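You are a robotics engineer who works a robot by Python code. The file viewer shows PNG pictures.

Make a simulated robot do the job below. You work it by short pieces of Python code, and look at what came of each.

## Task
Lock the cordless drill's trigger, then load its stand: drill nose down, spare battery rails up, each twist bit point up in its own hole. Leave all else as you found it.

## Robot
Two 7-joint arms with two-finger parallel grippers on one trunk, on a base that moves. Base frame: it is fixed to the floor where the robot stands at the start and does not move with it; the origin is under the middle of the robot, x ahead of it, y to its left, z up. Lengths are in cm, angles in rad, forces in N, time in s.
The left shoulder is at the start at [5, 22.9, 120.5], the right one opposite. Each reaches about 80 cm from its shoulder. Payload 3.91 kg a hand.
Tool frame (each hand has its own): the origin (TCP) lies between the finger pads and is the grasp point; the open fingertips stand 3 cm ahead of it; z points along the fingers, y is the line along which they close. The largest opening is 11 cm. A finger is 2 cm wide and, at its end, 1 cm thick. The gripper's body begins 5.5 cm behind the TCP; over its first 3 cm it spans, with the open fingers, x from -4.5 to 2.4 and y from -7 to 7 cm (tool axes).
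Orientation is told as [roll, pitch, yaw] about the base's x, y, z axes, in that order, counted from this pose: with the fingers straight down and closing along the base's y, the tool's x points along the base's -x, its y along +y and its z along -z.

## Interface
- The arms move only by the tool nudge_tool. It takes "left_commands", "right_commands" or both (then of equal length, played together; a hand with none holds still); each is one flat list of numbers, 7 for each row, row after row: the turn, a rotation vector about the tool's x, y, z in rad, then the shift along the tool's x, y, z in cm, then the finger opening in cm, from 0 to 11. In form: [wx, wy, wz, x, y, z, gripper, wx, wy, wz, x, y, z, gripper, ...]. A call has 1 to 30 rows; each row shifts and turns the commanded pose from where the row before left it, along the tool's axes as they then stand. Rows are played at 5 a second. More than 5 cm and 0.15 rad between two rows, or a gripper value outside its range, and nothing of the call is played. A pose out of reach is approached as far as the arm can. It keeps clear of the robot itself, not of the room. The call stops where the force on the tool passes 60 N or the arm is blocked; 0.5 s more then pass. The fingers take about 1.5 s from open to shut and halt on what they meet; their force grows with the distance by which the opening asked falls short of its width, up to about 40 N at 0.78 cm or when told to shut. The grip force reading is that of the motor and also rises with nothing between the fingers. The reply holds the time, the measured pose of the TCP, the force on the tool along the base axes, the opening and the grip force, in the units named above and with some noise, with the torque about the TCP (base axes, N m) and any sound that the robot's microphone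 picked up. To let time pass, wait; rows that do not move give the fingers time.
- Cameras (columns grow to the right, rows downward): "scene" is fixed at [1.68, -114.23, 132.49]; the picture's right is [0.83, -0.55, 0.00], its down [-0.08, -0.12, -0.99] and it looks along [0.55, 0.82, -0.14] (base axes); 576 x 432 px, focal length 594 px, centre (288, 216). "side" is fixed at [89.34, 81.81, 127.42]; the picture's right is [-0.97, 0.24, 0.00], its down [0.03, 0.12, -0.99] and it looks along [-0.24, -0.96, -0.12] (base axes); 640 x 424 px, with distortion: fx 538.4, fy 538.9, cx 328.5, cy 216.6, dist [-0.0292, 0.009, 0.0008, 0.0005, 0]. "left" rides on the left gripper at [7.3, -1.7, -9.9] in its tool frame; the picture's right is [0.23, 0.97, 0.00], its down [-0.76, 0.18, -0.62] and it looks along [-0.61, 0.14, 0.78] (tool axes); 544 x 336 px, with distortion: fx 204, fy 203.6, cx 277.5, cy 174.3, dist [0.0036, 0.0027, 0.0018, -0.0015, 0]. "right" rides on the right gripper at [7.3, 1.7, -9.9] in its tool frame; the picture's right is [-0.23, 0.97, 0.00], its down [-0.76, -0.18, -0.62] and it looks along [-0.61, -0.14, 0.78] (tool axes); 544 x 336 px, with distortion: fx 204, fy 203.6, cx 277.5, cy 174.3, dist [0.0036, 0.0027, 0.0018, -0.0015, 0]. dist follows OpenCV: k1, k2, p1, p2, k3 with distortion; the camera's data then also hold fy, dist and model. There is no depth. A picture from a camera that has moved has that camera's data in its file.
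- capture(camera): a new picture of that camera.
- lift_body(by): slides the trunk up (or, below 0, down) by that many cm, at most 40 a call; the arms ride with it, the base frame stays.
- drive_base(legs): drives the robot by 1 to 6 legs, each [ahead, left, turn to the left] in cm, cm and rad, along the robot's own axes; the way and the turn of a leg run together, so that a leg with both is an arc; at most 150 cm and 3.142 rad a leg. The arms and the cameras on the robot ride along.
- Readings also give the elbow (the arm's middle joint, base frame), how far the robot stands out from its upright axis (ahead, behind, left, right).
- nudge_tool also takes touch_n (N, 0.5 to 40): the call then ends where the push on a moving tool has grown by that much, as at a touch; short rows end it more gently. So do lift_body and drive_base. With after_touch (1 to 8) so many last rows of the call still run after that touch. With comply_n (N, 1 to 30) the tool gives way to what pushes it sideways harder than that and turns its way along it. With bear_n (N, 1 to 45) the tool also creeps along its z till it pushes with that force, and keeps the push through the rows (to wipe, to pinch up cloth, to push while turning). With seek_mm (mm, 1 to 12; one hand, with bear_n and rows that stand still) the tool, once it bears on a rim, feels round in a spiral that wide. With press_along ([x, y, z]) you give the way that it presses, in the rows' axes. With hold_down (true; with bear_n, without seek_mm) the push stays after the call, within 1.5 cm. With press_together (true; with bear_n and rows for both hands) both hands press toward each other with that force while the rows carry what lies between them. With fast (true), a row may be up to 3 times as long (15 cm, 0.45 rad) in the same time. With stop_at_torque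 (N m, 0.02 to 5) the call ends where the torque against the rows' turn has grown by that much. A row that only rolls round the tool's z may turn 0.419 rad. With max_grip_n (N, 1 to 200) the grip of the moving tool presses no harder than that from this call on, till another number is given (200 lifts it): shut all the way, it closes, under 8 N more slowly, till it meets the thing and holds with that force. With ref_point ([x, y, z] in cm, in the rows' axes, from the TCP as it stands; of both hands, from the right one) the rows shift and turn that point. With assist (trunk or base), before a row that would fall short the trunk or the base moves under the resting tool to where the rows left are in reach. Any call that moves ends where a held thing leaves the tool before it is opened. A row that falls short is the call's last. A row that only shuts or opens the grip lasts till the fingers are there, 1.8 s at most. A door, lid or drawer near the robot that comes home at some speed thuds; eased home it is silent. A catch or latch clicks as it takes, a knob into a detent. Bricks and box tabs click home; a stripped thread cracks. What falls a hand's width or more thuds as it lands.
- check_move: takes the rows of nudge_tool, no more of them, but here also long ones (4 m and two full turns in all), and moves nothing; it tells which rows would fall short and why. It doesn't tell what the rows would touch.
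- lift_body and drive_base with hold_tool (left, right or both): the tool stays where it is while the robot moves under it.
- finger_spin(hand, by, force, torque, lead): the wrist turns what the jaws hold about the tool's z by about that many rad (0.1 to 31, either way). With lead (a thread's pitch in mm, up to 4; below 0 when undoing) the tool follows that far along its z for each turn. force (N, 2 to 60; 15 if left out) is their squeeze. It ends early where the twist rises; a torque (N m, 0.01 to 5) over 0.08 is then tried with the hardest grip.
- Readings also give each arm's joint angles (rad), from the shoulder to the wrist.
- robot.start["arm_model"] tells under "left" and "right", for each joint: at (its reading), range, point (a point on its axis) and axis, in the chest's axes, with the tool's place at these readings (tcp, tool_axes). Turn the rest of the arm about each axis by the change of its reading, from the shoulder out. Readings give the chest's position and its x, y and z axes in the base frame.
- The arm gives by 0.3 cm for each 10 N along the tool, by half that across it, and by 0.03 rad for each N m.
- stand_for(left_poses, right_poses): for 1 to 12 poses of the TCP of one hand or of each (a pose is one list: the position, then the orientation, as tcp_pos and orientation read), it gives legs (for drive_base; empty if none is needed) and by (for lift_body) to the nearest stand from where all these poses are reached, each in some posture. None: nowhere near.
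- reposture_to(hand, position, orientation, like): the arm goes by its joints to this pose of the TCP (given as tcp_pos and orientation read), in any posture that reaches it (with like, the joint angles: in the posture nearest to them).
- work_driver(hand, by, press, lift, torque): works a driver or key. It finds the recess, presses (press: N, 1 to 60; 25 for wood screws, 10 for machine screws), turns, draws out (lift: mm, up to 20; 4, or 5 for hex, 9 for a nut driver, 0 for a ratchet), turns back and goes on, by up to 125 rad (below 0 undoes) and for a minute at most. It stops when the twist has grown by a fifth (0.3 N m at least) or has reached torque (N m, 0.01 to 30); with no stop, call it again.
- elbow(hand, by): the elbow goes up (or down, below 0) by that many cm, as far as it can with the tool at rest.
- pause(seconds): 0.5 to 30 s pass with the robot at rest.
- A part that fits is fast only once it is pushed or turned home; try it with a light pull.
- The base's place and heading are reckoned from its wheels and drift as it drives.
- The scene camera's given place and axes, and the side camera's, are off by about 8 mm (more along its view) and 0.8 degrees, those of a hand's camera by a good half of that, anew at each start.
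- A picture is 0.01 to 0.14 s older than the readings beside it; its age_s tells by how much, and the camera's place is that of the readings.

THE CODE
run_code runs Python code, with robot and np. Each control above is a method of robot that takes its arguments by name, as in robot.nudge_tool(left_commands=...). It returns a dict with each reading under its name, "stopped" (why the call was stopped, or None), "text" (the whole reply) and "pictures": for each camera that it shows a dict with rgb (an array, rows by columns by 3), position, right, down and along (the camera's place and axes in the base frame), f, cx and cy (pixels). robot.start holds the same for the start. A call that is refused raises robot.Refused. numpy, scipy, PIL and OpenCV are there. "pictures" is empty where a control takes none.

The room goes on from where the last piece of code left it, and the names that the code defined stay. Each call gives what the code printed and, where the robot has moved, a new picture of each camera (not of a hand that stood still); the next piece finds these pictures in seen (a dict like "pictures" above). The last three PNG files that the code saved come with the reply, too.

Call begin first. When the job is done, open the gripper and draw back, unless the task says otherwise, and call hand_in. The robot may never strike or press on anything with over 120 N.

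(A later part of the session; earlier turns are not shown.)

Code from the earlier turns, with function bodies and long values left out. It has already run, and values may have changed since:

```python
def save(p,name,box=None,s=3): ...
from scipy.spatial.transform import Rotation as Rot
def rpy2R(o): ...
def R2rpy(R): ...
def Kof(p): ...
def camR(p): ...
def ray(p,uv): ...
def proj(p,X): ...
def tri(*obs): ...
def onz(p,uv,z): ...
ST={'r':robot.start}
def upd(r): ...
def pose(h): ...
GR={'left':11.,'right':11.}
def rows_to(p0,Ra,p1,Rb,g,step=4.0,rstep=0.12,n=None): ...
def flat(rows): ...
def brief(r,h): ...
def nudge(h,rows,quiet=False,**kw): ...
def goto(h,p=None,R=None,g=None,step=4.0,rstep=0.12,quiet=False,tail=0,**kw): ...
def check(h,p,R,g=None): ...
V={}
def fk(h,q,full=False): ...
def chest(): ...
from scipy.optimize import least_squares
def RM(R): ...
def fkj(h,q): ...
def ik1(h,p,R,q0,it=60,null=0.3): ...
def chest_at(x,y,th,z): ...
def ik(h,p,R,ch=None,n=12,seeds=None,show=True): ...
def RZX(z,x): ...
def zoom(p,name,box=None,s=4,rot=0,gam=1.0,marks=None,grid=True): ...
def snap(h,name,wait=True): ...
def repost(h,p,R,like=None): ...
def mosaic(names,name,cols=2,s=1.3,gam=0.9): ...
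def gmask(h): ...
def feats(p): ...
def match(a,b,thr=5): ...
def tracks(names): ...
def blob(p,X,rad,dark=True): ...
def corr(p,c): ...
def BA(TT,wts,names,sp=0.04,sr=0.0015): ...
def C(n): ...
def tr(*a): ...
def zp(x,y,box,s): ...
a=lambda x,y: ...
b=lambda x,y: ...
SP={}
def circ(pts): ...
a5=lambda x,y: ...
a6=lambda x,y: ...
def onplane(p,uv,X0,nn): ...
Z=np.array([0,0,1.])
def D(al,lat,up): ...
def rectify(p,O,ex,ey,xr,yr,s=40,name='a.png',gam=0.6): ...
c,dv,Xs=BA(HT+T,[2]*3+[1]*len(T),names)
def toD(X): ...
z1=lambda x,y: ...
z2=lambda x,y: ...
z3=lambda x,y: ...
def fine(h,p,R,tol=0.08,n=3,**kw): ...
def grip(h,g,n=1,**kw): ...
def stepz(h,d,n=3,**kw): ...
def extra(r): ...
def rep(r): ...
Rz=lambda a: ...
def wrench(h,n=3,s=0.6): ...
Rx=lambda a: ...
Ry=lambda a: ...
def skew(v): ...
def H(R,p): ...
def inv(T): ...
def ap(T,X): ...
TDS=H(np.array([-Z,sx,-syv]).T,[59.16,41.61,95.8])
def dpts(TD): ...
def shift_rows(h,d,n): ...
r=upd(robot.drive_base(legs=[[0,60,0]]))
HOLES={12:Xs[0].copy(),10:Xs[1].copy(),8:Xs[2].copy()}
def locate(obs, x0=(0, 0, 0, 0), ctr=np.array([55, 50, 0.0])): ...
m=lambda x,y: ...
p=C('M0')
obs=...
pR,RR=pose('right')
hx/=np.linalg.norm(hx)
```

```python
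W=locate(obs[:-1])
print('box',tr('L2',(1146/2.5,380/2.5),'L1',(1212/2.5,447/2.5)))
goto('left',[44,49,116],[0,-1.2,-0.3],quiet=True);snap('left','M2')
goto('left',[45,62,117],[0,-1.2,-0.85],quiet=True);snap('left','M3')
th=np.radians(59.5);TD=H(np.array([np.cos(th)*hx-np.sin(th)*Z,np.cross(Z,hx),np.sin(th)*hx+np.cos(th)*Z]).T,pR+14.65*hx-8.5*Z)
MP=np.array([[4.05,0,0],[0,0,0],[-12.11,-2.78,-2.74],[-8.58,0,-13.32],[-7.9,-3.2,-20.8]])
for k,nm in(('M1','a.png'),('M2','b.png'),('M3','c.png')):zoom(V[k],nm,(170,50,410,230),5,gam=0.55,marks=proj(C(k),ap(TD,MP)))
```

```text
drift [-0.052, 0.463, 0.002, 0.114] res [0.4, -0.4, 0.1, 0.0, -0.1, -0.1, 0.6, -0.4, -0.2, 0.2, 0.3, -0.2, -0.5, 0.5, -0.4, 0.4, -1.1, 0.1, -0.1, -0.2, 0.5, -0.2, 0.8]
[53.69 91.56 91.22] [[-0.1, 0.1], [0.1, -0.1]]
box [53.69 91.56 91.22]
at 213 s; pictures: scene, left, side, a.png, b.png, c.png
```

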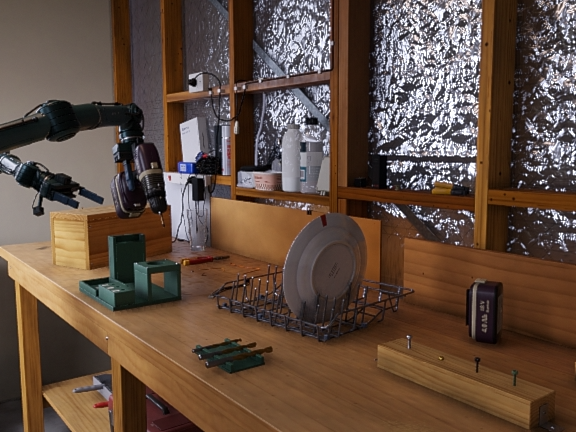

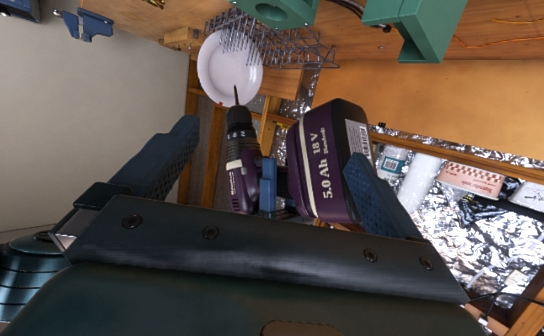

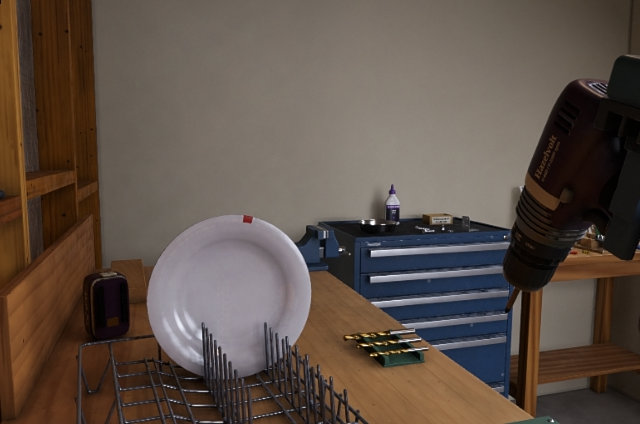

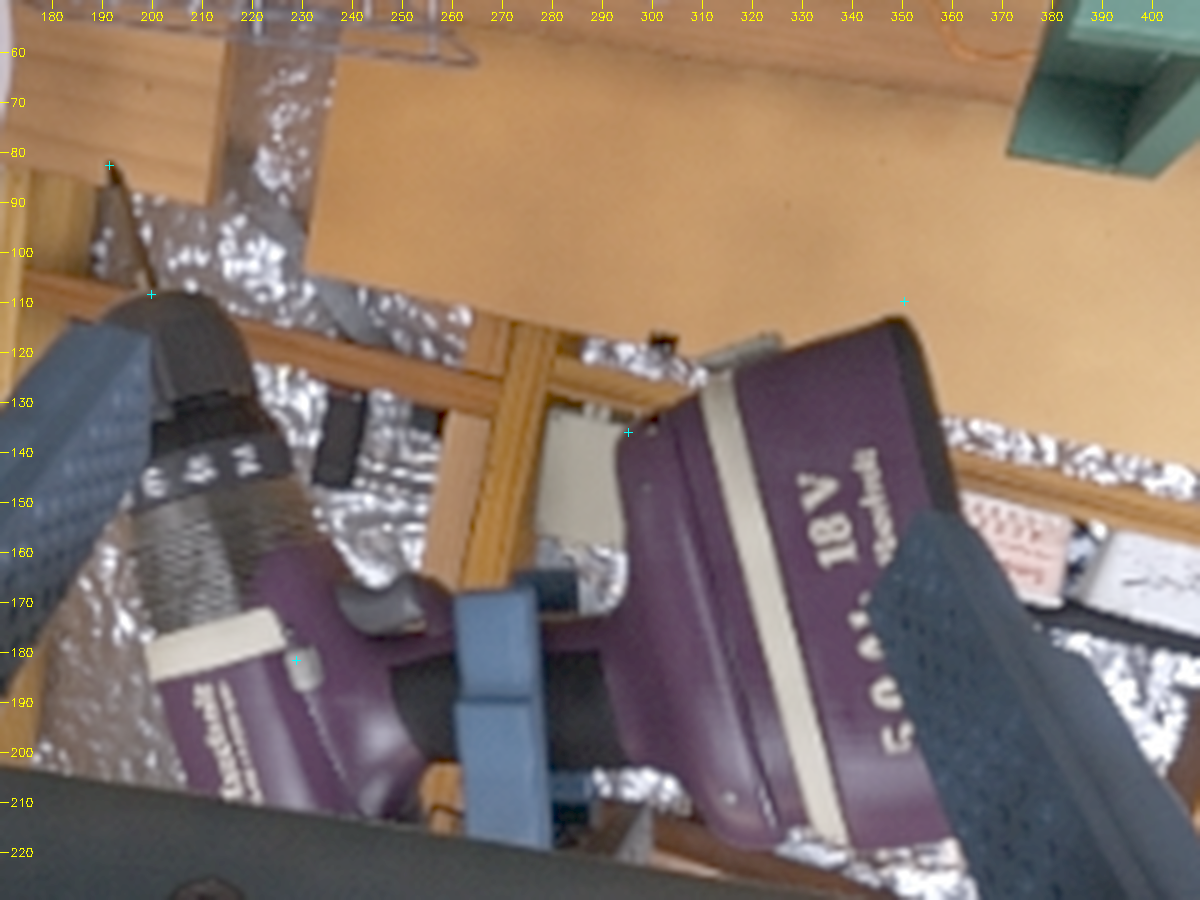

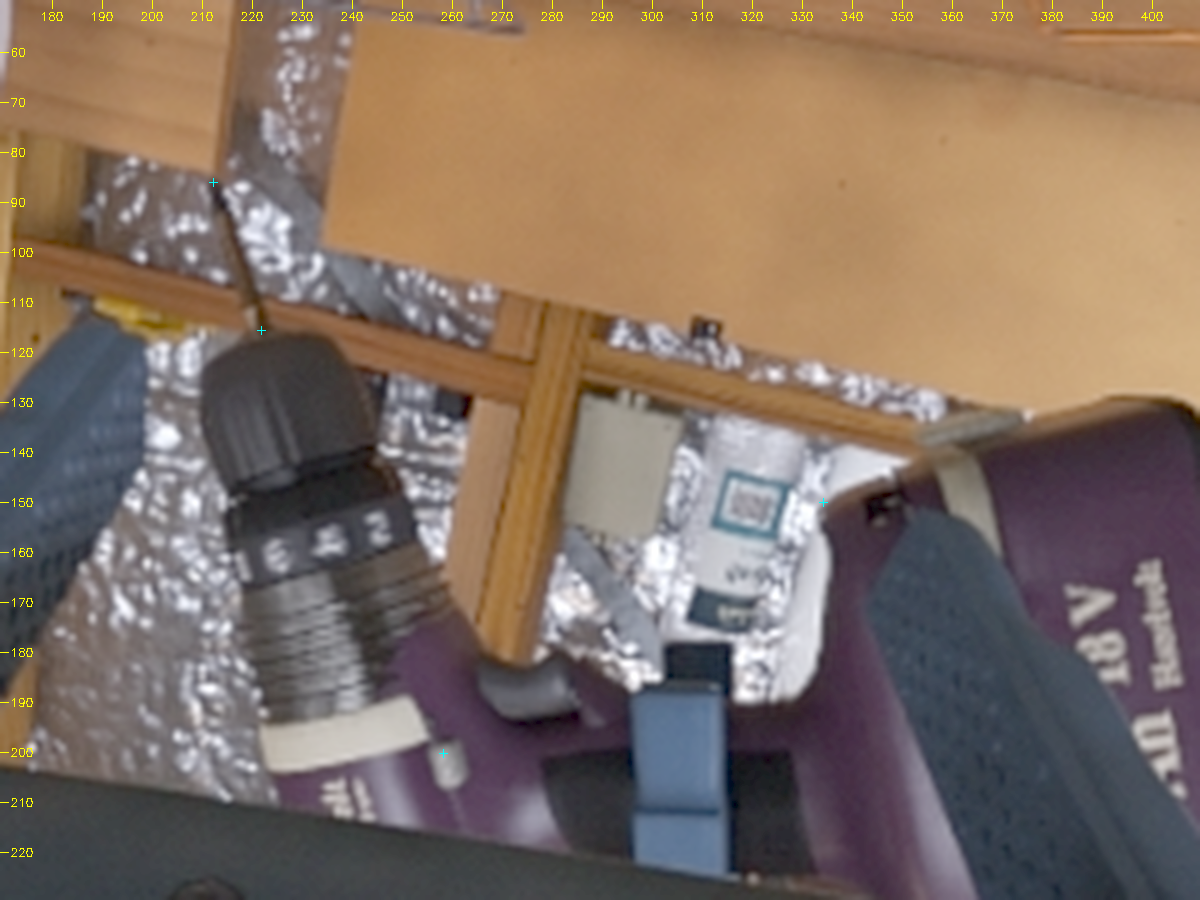

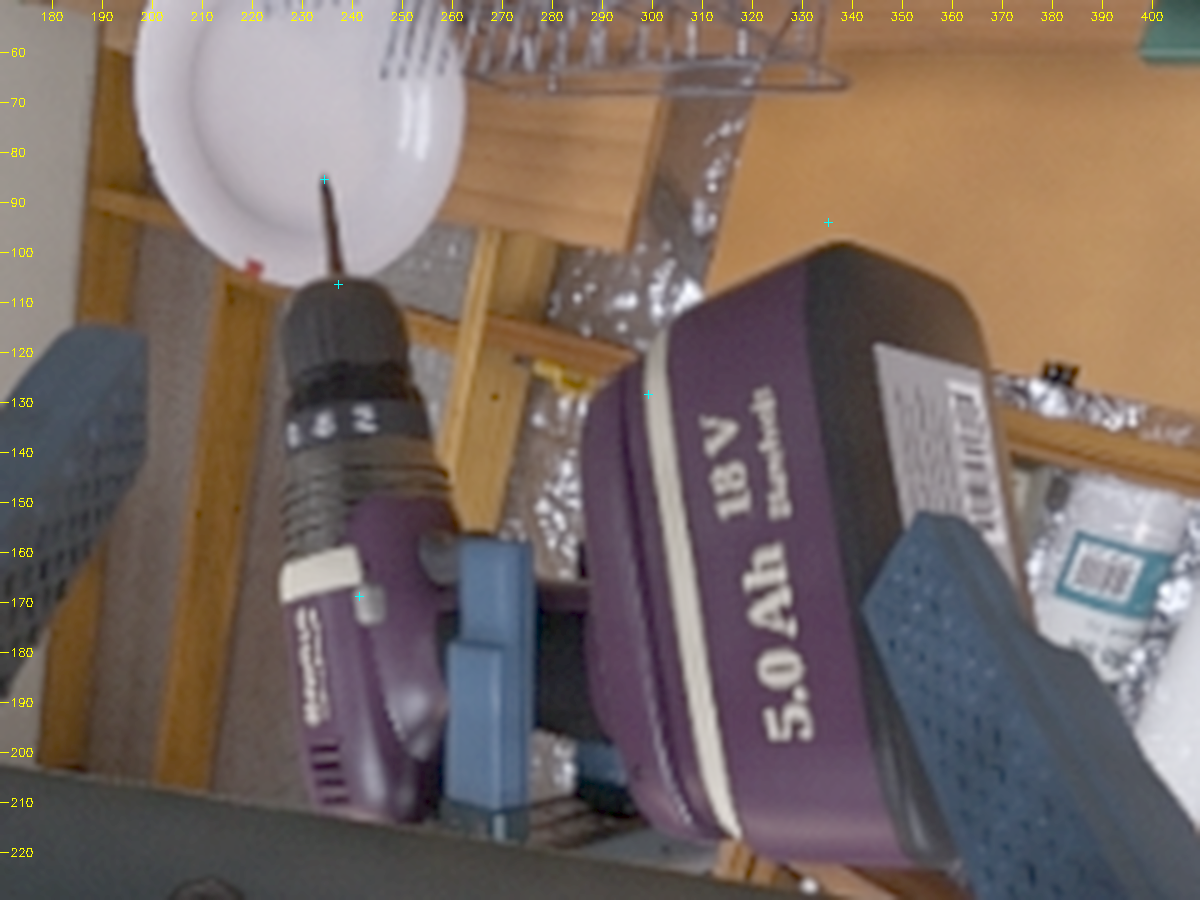

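```python
m=lambda x,y:zp(x,y,(170,50),5);iT=inv(TD)
for nm,a_ in(('tip',('M1',m(112,163),'M2',m(214,183),'M3',m(324,178))),('btn',('M1',m(303,670),'M2',m(448,764),'M3',m(367,608))),('V',('M1',m(838,490),'M2',m(1113,600),'M3',m(742,428))),('5',('M1',m(897,738),'M3',m(789,732))),('2',('M1',m(247,459),'M2',m(378,528),'M3',m(365,418)))):
    print(nm,ap(iT,tr(*a_)))
GL=H(RZX([0.5,0,0.866],[0.866,0,-0.5]),[-14.2,0,-19.3])
TDS2=W@TDS;print(TDS2)
q=ST['r']['left_joint angles']
for nm,T in(('grasp',TD@GL),('hover',H(np.eye(3),[0,0,12])@TDS2@GL),('seat',TDS2@GL)):
    print(nm,T[:3,3],R2rpy(T[:3,:3]));ik('left',T[:3,3],T[:3,:3],seeds=[q,[1.4,0.8,-1.4,1.2,1.8,-1.4,0]])
GRr=inv(TD)@H(RR,pR);q=ST['r']['right_joint angles']
for nm,T in(('hover',H(np.eye(3),[0,0,12])@TDS2@GRr),('seat',TDS2@GRr)):
    print(nm,T[:3,3],R2rpy(T[:3,:3]));ik('right',T[:3,3],T[:3,:3],seeds=[q])
```

```text
[ 59.18  35.4  111.14] [[-0.2, 0.3], [0.2, -0.4], [0.0, 0.0]]
tip [ 4.02 -0.05 -0.1 ]
[ 56.14  45.81 124.07] [[-0.1, 0.2], [0.1, -0.1], [0.0, -0.1]]
btn [-12.48  -2.48  -2.65]
[ 54.05  58.81 115.22] [[0.0, -0.4], [0.4, -0.8], [-0.4, 1.2]]
V [-11.5   -3.78 -18.42]
[ 54.19  61.76 120.6 ] [[-0.0, 0.3], [0.1, -0.4]]
5 [-17.63  -3.48 -18.23]
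[ 57.5   42.29 118.69] [[-0.1, 0.2], [0.3, -0.8], [-0.2, 0.4]]
2 [-6.02 -1.33 -2.28]
[[ 0.    1.    0.06 59.12]
 [ 0.    0.06 -1.   42.08]
 [-1.    0.    0.   95.91]
 [ 0.    0.    0.    1.  ]]
grasp [ 57.7   61.15 117.1 ] [ 3.14 -1.56  1.63]
  q [ 1.27  0.49 -1.42  1.17 -0.15  0.85  1.43] m 0.89 elbow [ 32.  97. 120.] wrist [ 57.  80. 117.]
  q [ 0.82  0.15 -0.38  1.17  1.85 -1.23 -1.22] m 0.55 elbow [ 29.  88. 109.] wrist [ 57.  80. 117.]
hover [ 58.06  61.35 122.11] [ 0.   -1.05 -1.52]
  q [ 1.68  0.46 -1.66  1.19 -0.58  0.92  2.03] m 0.86 elbow [ 33.  96. 131.] wrist [ 57.  78. 132.]
  q [ 1.24  0.32 -0.82  1.19  1.77 -1.29 -0.83] m 0.72 elbow [ 34.  92. 120.] wrist [ 57.  78. 132.]
seat [ 58.06  61.35 110.11] [ 0.   -1.05 -1.52]
  q [ 1.43  0.44 -1.62  1.15 -0.65  0.84  1.86] m 0.85 elbow [ 33.  96. 124.] wrist [ 57.  78. 120.]
  q [ 1.02  0.3  -0.81  1.15  1.71 -1.2  -1.03] m 0.70 elbow [ 31.  92. 114.] wrist [ 57.  78. 120.]
hover [ 58.67  50.38 122.67] [ 0.    0.23 -1.52]
  q [ 1.79  0.34 -1.54  0.97  1.87 -1.64  2.19] m 0.37 elbow [ 34.  30. 135.] wrist [ 59.  46. 141.]
seat [ 58.67  50.38 110.67] [ 0.    0.23 -1.52]
  q [ 1.54  0.39 -1.49  1.08  1.69 -1.49  2.21] m 0.52 elbow [ 35.  28. 128.] wrist [ 59.  46. 129.]
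at 213 s; pictures: none, as the robot has not moved
```

```python
TG=TD@GL;pre=TG[:3,3]-9*TG[:3,2]
check('left',[47,72,118],[0,-1.3,-1.2])
goto('left',[47,72,118],[0,-1.3,-1.2]);print(ST['r']['left_joint angles'])
check('left',pre,TG[:3,:3])
goto('left',pre,TG[:3,:3],step=3);print(ST['r']['left_joint angles'],ST['r']['left_elbow'])
fine('left',pre,TG[:3,:3],n=1)
snap('left','M4');MP2=np.array([[4.05,0,0],[0,0,0],[-9,-3.7,-20.8],[-9,3.7,-20.8],[-18.5,-3.7,-20.8],[-18.5,3.7,-20.8],[-7.7,0,-20.8]])
zoom(V['M4'],'a.png',(150,20,420,230),5,gam=0.55,marks=proj(C('M4'),ap(TD,MP2)));
```

```text
every row is in reach
left t 214.5 pos [46.98, 71.97, 117.71] ori [0.002, -1.293, -1.202] F [0.4, 0.4, 0.2] T [-0.06, 0.01, -0.02] w 10.97 gf 0.1 stop None
    ["left joints allow a turn about the tool's z of: [5.411, -2.269]"]
[2.004, 1.004, -2.292, 2.004, 0.454, 0.312, 1.082]
every row is in reach
left t 216.1 pos [56.95, 70.38, 117.23] ori [3.075, -1.554, 1.695] F [-0.5, 0.1, 0.6] T [0.05, 0.02, 0.01] w 10.97 gf 0.1 stop None
    ["left joints allow a turn about the tool's z of: [4.712, -2.094]"]
[1.611, 0.635, -2.054, 1.204, 0.476, 1.061, 1.079] [30.51, 101.1, 128.84]
left err [0.14 0.07 0.05] [-0.002, 0.005, 0.0] F [-0.2, 0.8, -1.0]
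at 219 s; pictures: scene, left, side, a.png
```

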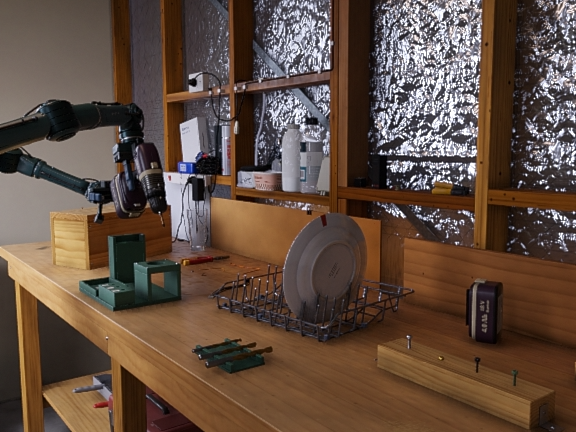

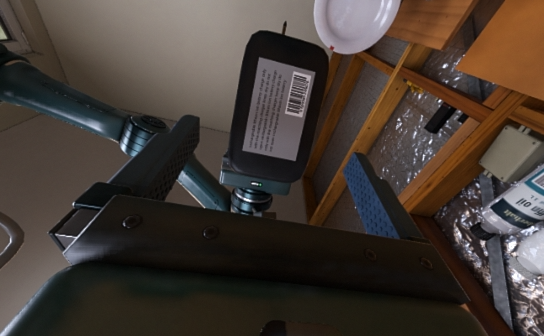

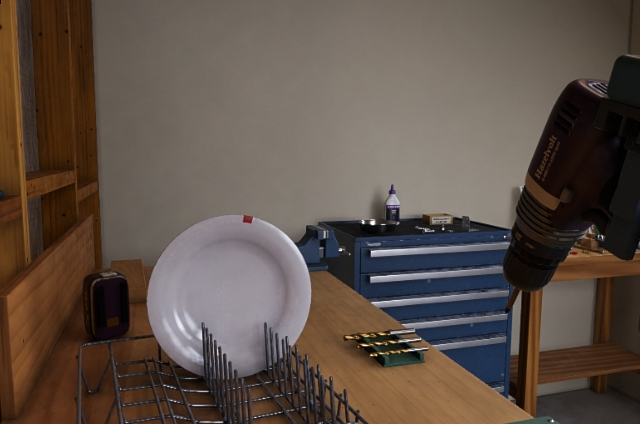

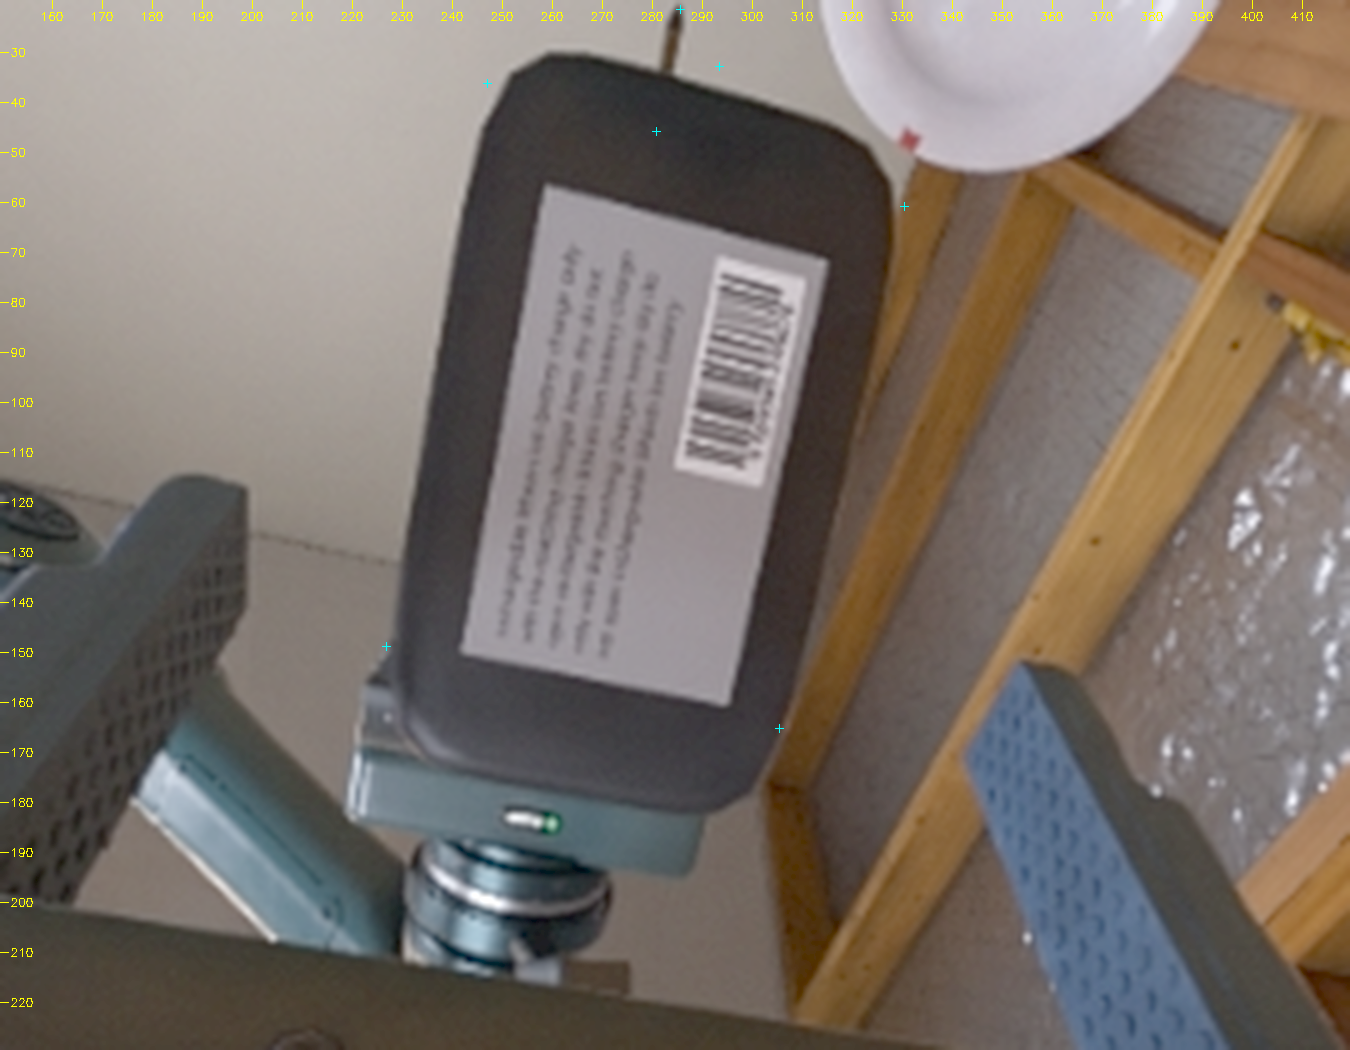

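```python
m4=lambda x,y:zp(x,y,(150,20),5)
c1=tr('M4',m4(546,184),'M3',m(874,343));print(ap(iT,c1))
print('tip',ap(iT,tr('M1',m(112,163),'M2',m(214,183),'M3',m(324,178),'M4',m4(677,4))))
LAB=np.array([ap(iT,onplane(C('M4'),m4(*u),c1,TD[:3,2])) for u in((546,184),(829,261),(730,707),(461,653))]);print(LAB)
goto('left',TG[:3,3]-2*TG[:3,2],TG[:3,:3],step=1.5,touch_n=4)
fine('left',TG[:3,3],TG[:3,:3],n=2,touch_n=4,step=1)
snap('left','M5');brief(ST['r'],'right')
grip('left',8.4);grip('left',0,n=3,max_grip_n=200)
r=upd(robot.pause(seconds=1));brief(r,'right');brief(r,'left')
snap('left','M6')
zoom(V['M6'],'a.png',None,2.5,gam=0.55,marks=proj(C('M6'),ap(TD,LAB)));
```

```text
[ 55.29  60.43 112.91] [[0.0, -0.1], [-0.0, 0.1]]
[-10.3   -2.45 -20.93]
[ 59.11  35.46 111.12] [[-0.2, 0.1], [0.3, -0.5], [-0.1, -0.2], [0.0, 0.5]]
tip [ 4.01 -0.12 -0.16]
[[-10.31  -2.45 -20.93]
 [-10.26   2.58 -20.93]
 [-18.29   2.66 -20.93]
 [-18.33  -2.38 -20.93]]
left t 222.6 pos [57.77, 62.91, 117.06] ori [2.938, -1.564, 1.842] F [-0.8, -0.7, -0.7] T [-0.01, 0.0, 0.04] w 10.97 gf 0.0 stop None
    ["left joints allow a turn about the tool's z of: [4.712, -2.094]"]
left err [ 0.06 -0.03 -0.02] [-0.002, -0.005, -0.0] F [0.2, -0.2, 0.5]
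right t 227.1 pos [58.24, 51.97, 123.17] ori [0.004, -0.307, -1.512] F [-0.9, 0.0, -19.8] T [0.13, 0.01, -0.01] w 3.63 gf 39.9 stop None
left t 228.1 pos [57.74, 61.14, 117.09] ori [-2.852, -1.566, 1.339] F [-0.3, -0.1, 0.1] T [-0.02, 0.02, -0.02] w 8.38 gf 0.1 stop None
    ["left joints allow a turn about the tool's z of: [4.712, -2.094]"]
left t 229.2 pos [57.8, 61.12, 117.09] ori [-2.441, -1.566, 0.928] F [-1.3, -1.0, 0.5] T [0.02, -0.1, -0.07] w 7.77 gf 40.9 stop None
    ["left joints allow a turn about the tool's z of: [4.712, -2.094]"]
right t 230.2 pos [58.26, 51.98, 123.15] ori [0.001, -0.305, -1.513] F [1.2, 0.7, -19.4] T [0.12, 0.03, -0.05] w 3.63 gf 39.9 stop None
left t 230.2 pos [57.79, 61.12, 117.08] ori [-2.475, -1.566, 0.959] F [-1.0, -0.2, -0.1] T [-0.03, -0.05, -0.04] w 7.77 gf 39.7 stop None
at 231 s; pictures: scene, left, side, a.png
```

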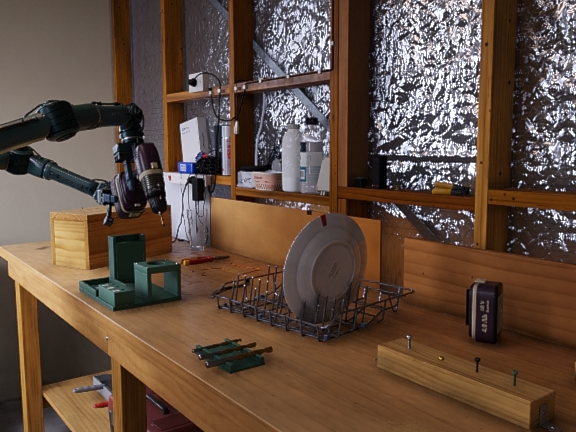

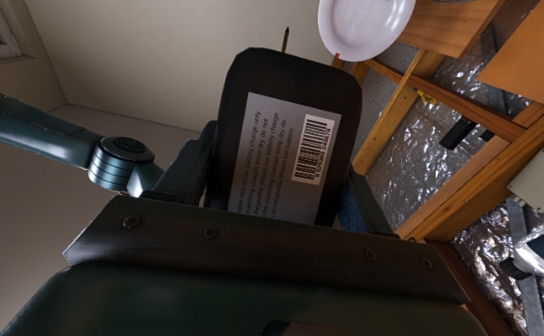

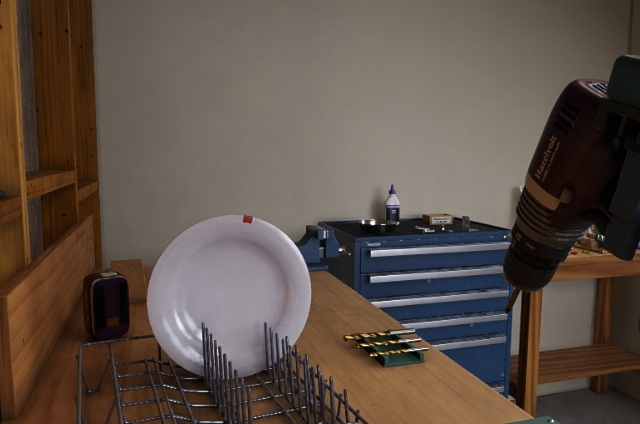

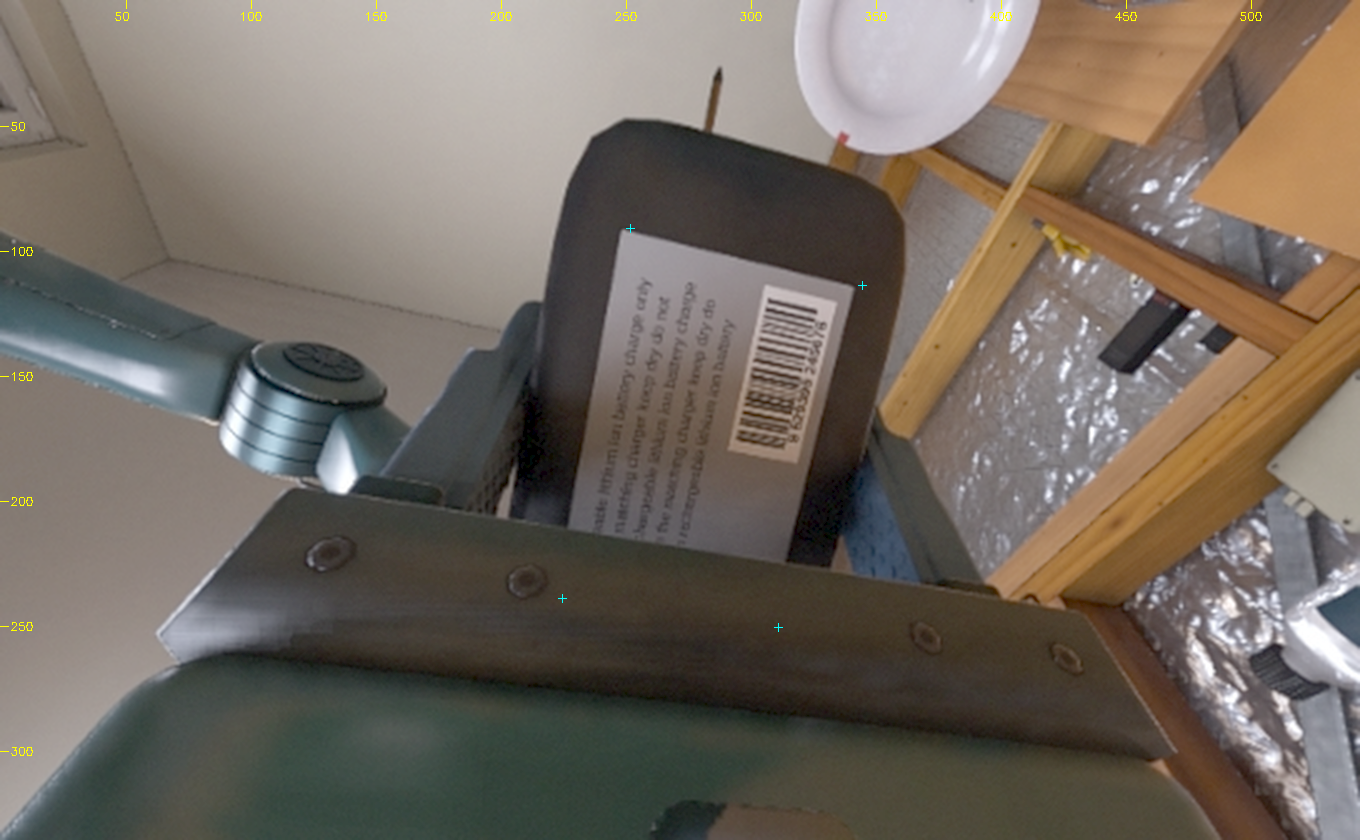

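```python
TIPD=np.array([4.01,-0.12,-0.16])
def fitpose(T0,obs,prior=(0.01,0.01,0.01,0.15,0.15,0.15),ctr=(-12,0,-9)):
    ctr=np.array(ctr,float)
    def TT(x):R=Rot.from_rotvec(x[:3]).as_matrix();return T0@H(R,ctr-R@ctr+x[3:])
    f=lambda x:np.r_[np.concatenate([(proj(p,ap(TT(x),X))-np.array(uv))/0.5 for p,X,uv in obs]),x/np.array(prior)]
    s=least_squares(f,np.zeros(6));print('fit',s.x.round(3).tolist(),s.fun.round(1).tolist());return TT(s.x)
z25=lambda x,y:zp(x,y,(0,0),2.5)
TD=fitpose(TD,[(C('M6'),TIPD,z25(719,68)),(C('M6'),LAB[0],z25(622,229)),(C('M6'),LAB[1],z25(854,287))])
# move the frame onto the measured tip and label middle
TD=TD@H(Rx(0.01),[0,-0.11,-0.16])
TLDr=inv(H(*pose('left')[::-1]))@TD;TRDr=inv(H(*pose('right')[::-1]))@TD
def drill_now():return H(*pose('left')[::-1])@TLDr
def dual(Tgoal,Tnow=None,step=1.0,rstep=0.04,ref=(-14,0,-9),tail=0,**kw):
    Tn=drill_now() if Tnow is None else Tnow;ref=np.array(ref,float)
    a0,a1=ap(Tn,ref),ap(Tgoal,ref);rv=Rot.from_matrix(Tgoal[:3,:3]@Tn[:3,:3].T).as_rotvec()
    n=max(1,int(np.ceil(max(np.linalg.norm(a1-a0)/step,np.linalg.norm(rv)/rstep))));cmd={}
    for h in('left','right'):
        p,R=pose(h);rows=[];pp,Rp=p,R
        for i in range(1,n+1):
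            Rs=Rot.from_rotvec(rv*i/n).as_matrix();pn=a0+(a1-a0)*i/n+Rs@(p-a0);Rn=Rs@R
            rows.append(list(Rot.from_matrix(Rp.T@Rn).as_rotvec())+list(Rp.T@(pn-pp))+[GR[h]]);pp,Rp=pn,Rn
        cmd[h+'_commands']=flat(rows+[[0]*6+[GR[h]]]*tail)
    r=upd(robot.nudge_tool(**cmd,**kw));brief(r,'left');brief(r,'right');return r
TH=H(np.eye(3),[0,0,12.5])@TDS2
dual(TH,tail=3)
snap('left','M7');print(drill_now(),H(*pose('right')[::-1])@TRDr,sep='\n')
ring=np.array([[59.16+2.5*np.cos(t),41.61+2.5*np.sin(t),100.25] for t in np.linspace(0,2*np.pi,12,endpoint=False)])
zoom(V['M7'],'a.png',(200,0,400,150),6,gam=0.6,marks=proj(C('M7'),np.vstack([ap(W,ring),ap(drill_now(),[[4,0,0]]),ap(TDS2,[[-4.4,0,0]])])));
zoom(snap('scene','sc'),'b.png',(90,140,210,310),7,gam=0.7);
```

```text
fit [0.001, 0.001, 0.001, -0.049, -0.164, 0.022] [0.3, 0.0, -0.0, 0.4, 0.1, -0.4, 0.1, 0.1, 0.1, -0.3, -1.1, 0.1]
left t 234.5 pos [58.04, 61.19, 122.48] ori [-0.012, -1.047, -1.495] F [0.1, -2.8, -0.1] T [0.04, 0.02, 0.07] w 7.77 gf 40.0 stop None
    ["left joints allow a turn about the tool's z of: [5.236, -1.571]", "right joints allow a turn about the tool's z of: [0.873, -5.061]"]
right t 234.5 pos [58.89, 50.38, 122.94] ori [0.0, 0.22, -1.505] F [-0.9, 2.8, -16.8] T [0.02, -0.03, 0.0] w 3.63 gf 40.3 stop None
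    ["left joints allow a turn about the tool's z of: [5.236, -1.571]", "right joints allow a turn about the tool's z of: [0.873, -5.061]"]
[[ -0.     1.     0.05  58.92]
 [ -0.     0.05  -1.    42.02]
 [ -1.    -0.     0.   108.43]
 [  0.     0.     0.     1.  ]]
[[  0.     1.     0.06  59.15]
 [ -0.01   0.06  -1.    42.11]
 [ -1.     0.     0.01 108.29]
 [  0.     0.     0.     1.  ]]
at 235 s; pictures: scene, right, left, side, a.png, b.png
```

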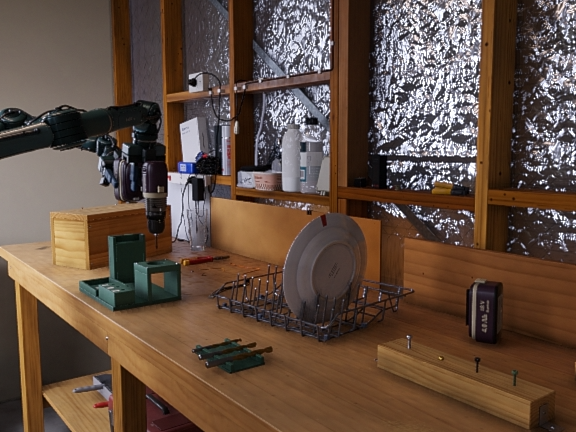

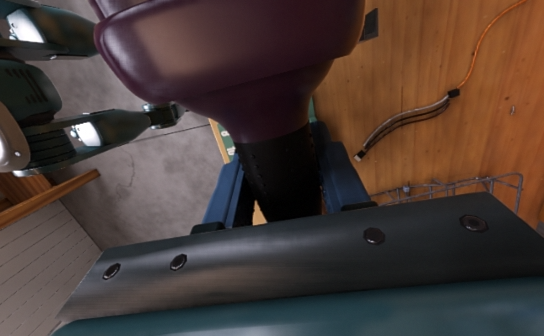

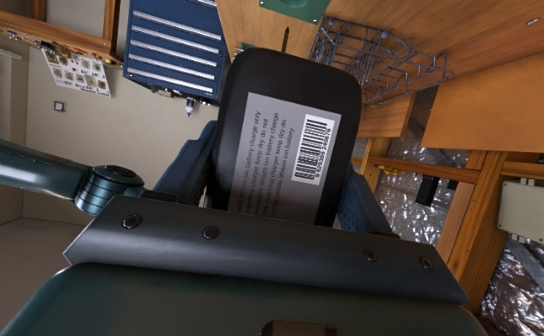

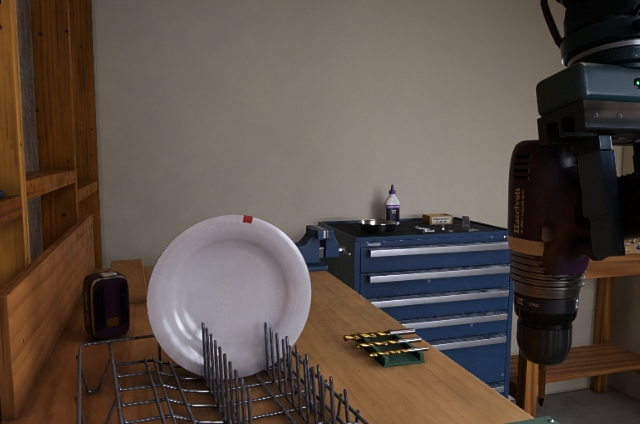

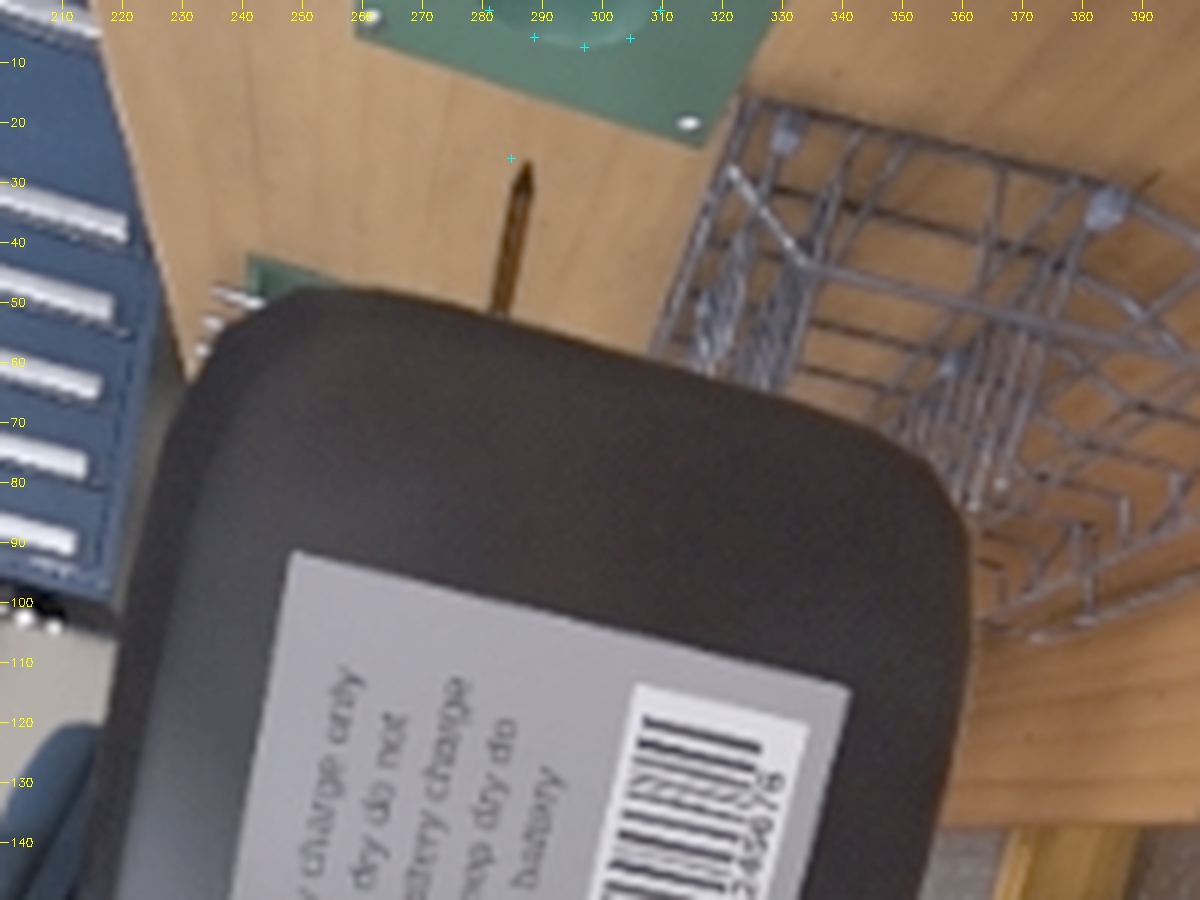

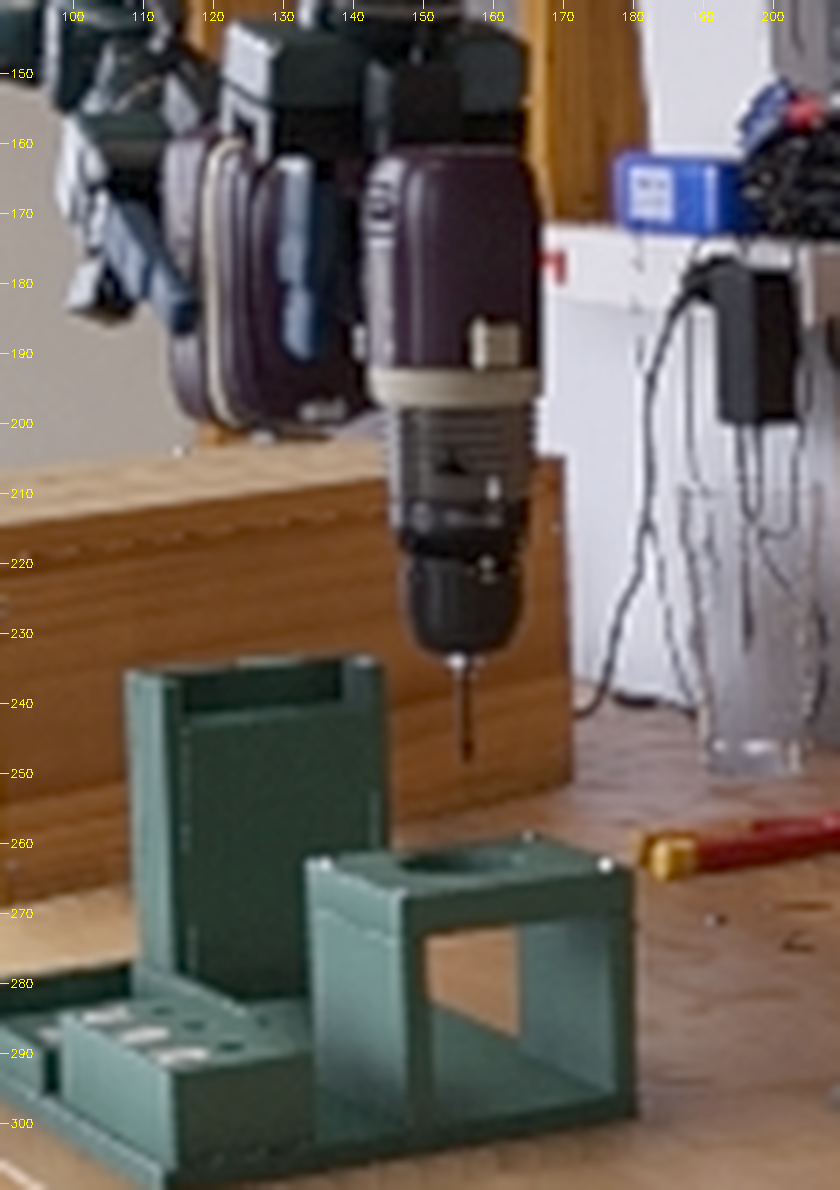

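```python
for k in('M4','M5','M6','M7','M0'):
    p=V[k];print(k,p['tR'].T@(p['position']-p['tp']),(p['tR'].T@np.array(p['along'])).round(4).tolist(),(p['tR'].T@np.array(p['right'])).round(4).tolist())
m7=lambda x,y:zp(x,y,(200,0),6)
LAB2=ap(inv(H(Rx(0.01),[0,-0.11,-0.16])),LAB);print(LAB2)
Tn=fitpose(drill_now(),[(C('M7'),[4,0,0],m7(528,162)),(C('M7'),LAB2[0],m7(293,550)),(C('M7'),LAB2[1],m7(851,689))]);print(Tn,ap(Tn,[[4,0,0],[-8,0,-20.7]]),ap(TH,[[4,0,0],[-8,0,-20.7]]),sep='\n')
colBR=SP['colFR']+SP['colBL']-SP['colFL'];print(proj(C('M7'),ap(W,[SP['colFR'],colBR])),m7(352,38),m7(701,149))
```

```text
M4 [ 7.35 -1.69 -9.88] [-0.6073, 0.1443, 0.7813] [0.23, 0.9732, -0.001]
M5 [ 7.27 -1.91 -9.95] [-0.6077, 0.1407, 0.7815] [0.2258, 0.9741, 0.0]
M6 [ 7.26 -1.91 -9.97] [-0.6071, 0.1402, 0.7822] [0.2257, 0.9743, 0.0005]
M7 [ 7.23 -1.62 -9.86] [-0.6069, 0.1447, 0.7815] [0.2289, 0.9735, -0.0025]
M0 [  7.31  -1.78 -10.06] [-0.6074, 0.1405, 0.7819] [0.2269, 0.9739, 0.0012]
[[-10.31  -2.55 -20.75]
 [-10.26   2.48 -20.8 ]
 [-18.29   2.56 -20.8 ]
 [-18.33  -2.48 -20.75]]
fit [0.001, 0.001, 0.005, 0.025, 0.311, 0.047] [-0.5, -0.1, -0.2, -0.4, 0.1, 0.4, 0.1, 0.1, 0.5, 0.2, 2.1, 0.3]
[[  0.     1.     0.05  59.28]
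 [ -0.     0.05  -1.    42.  ]
 [ -1.     0.     0.   108.4 ]
 [  0.     0.     0.     1.  ]]
[[ 59.29  42.   104.4 ]
 [ 58.13  62.69 116.35]]
[[ 59.12  42.08 104.41]
 [ 57.99  62.75 116.41]]
[[257.95   5.48]
 [317.04  23.34]] (258.25, 5.916666666666667) (316.4166666666667, 24.416666666666668)
at 235 s; pictures: none, as the robot has not moved
```

```python
def camT(p):return H(camR(p).T,p['position'])
TCD=inv(camT(C('M7')))@Tn
dual(H(np.eye(3),[0,0,5.3])@TDS2,Tn,step=0.8,tail=2,touch_n=8)
snap('left','M8');Tn=camT(C('M8'))@TCD;print(ap(Tn,[[0,0,0],[-8,0,-20.7]])-ap(TDS2,[[0,0,0],[-8,0,-20.7]]))
zoom(V['M8'],'a.png',(200,0,400,150),6,gam=0.6,marks=proj(C('M8'),np.vstack([ap(W,ring),ap(Tn,[[4,0,0]])])));
zoom(snap('scene','sc'),'b.png',(90,170,210,310),8,gam=0.7);
```

```text
left t 239.0 pos [57.97, 61.15, 115.32] ori [-0.018, -1.042, -1.488] F [0.5, -2.9, -3.1] T [0.06, -0.03, 0.02] w 7.77 gf 40.7 stop None
    ["left joints allow a turn about the tool's z of: [5.236, -1.571]", "right joints allow a turn about the tool's z of: [0.873, -5.061]"]
right t 239.0 pos [58.79, 50.25, 115.75] ori [-0.002, 0.224, -1.505] F [-0.3, 2.9, -16.8] T [0.14, 0.03, 0.02] w 3.63 gf 39.9 stop None
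    ["left joints allow a turn about the tool's z of: [5.236, -1.571]", "right joints allow a turn about the tool's z of: [0.873, -5.061]"]
[[-0.07  0.13  5.13]
 [-0.    0.1   5.2 ]]
at 240 s; pictures: scene, right, left, side, a.png, b.png
```

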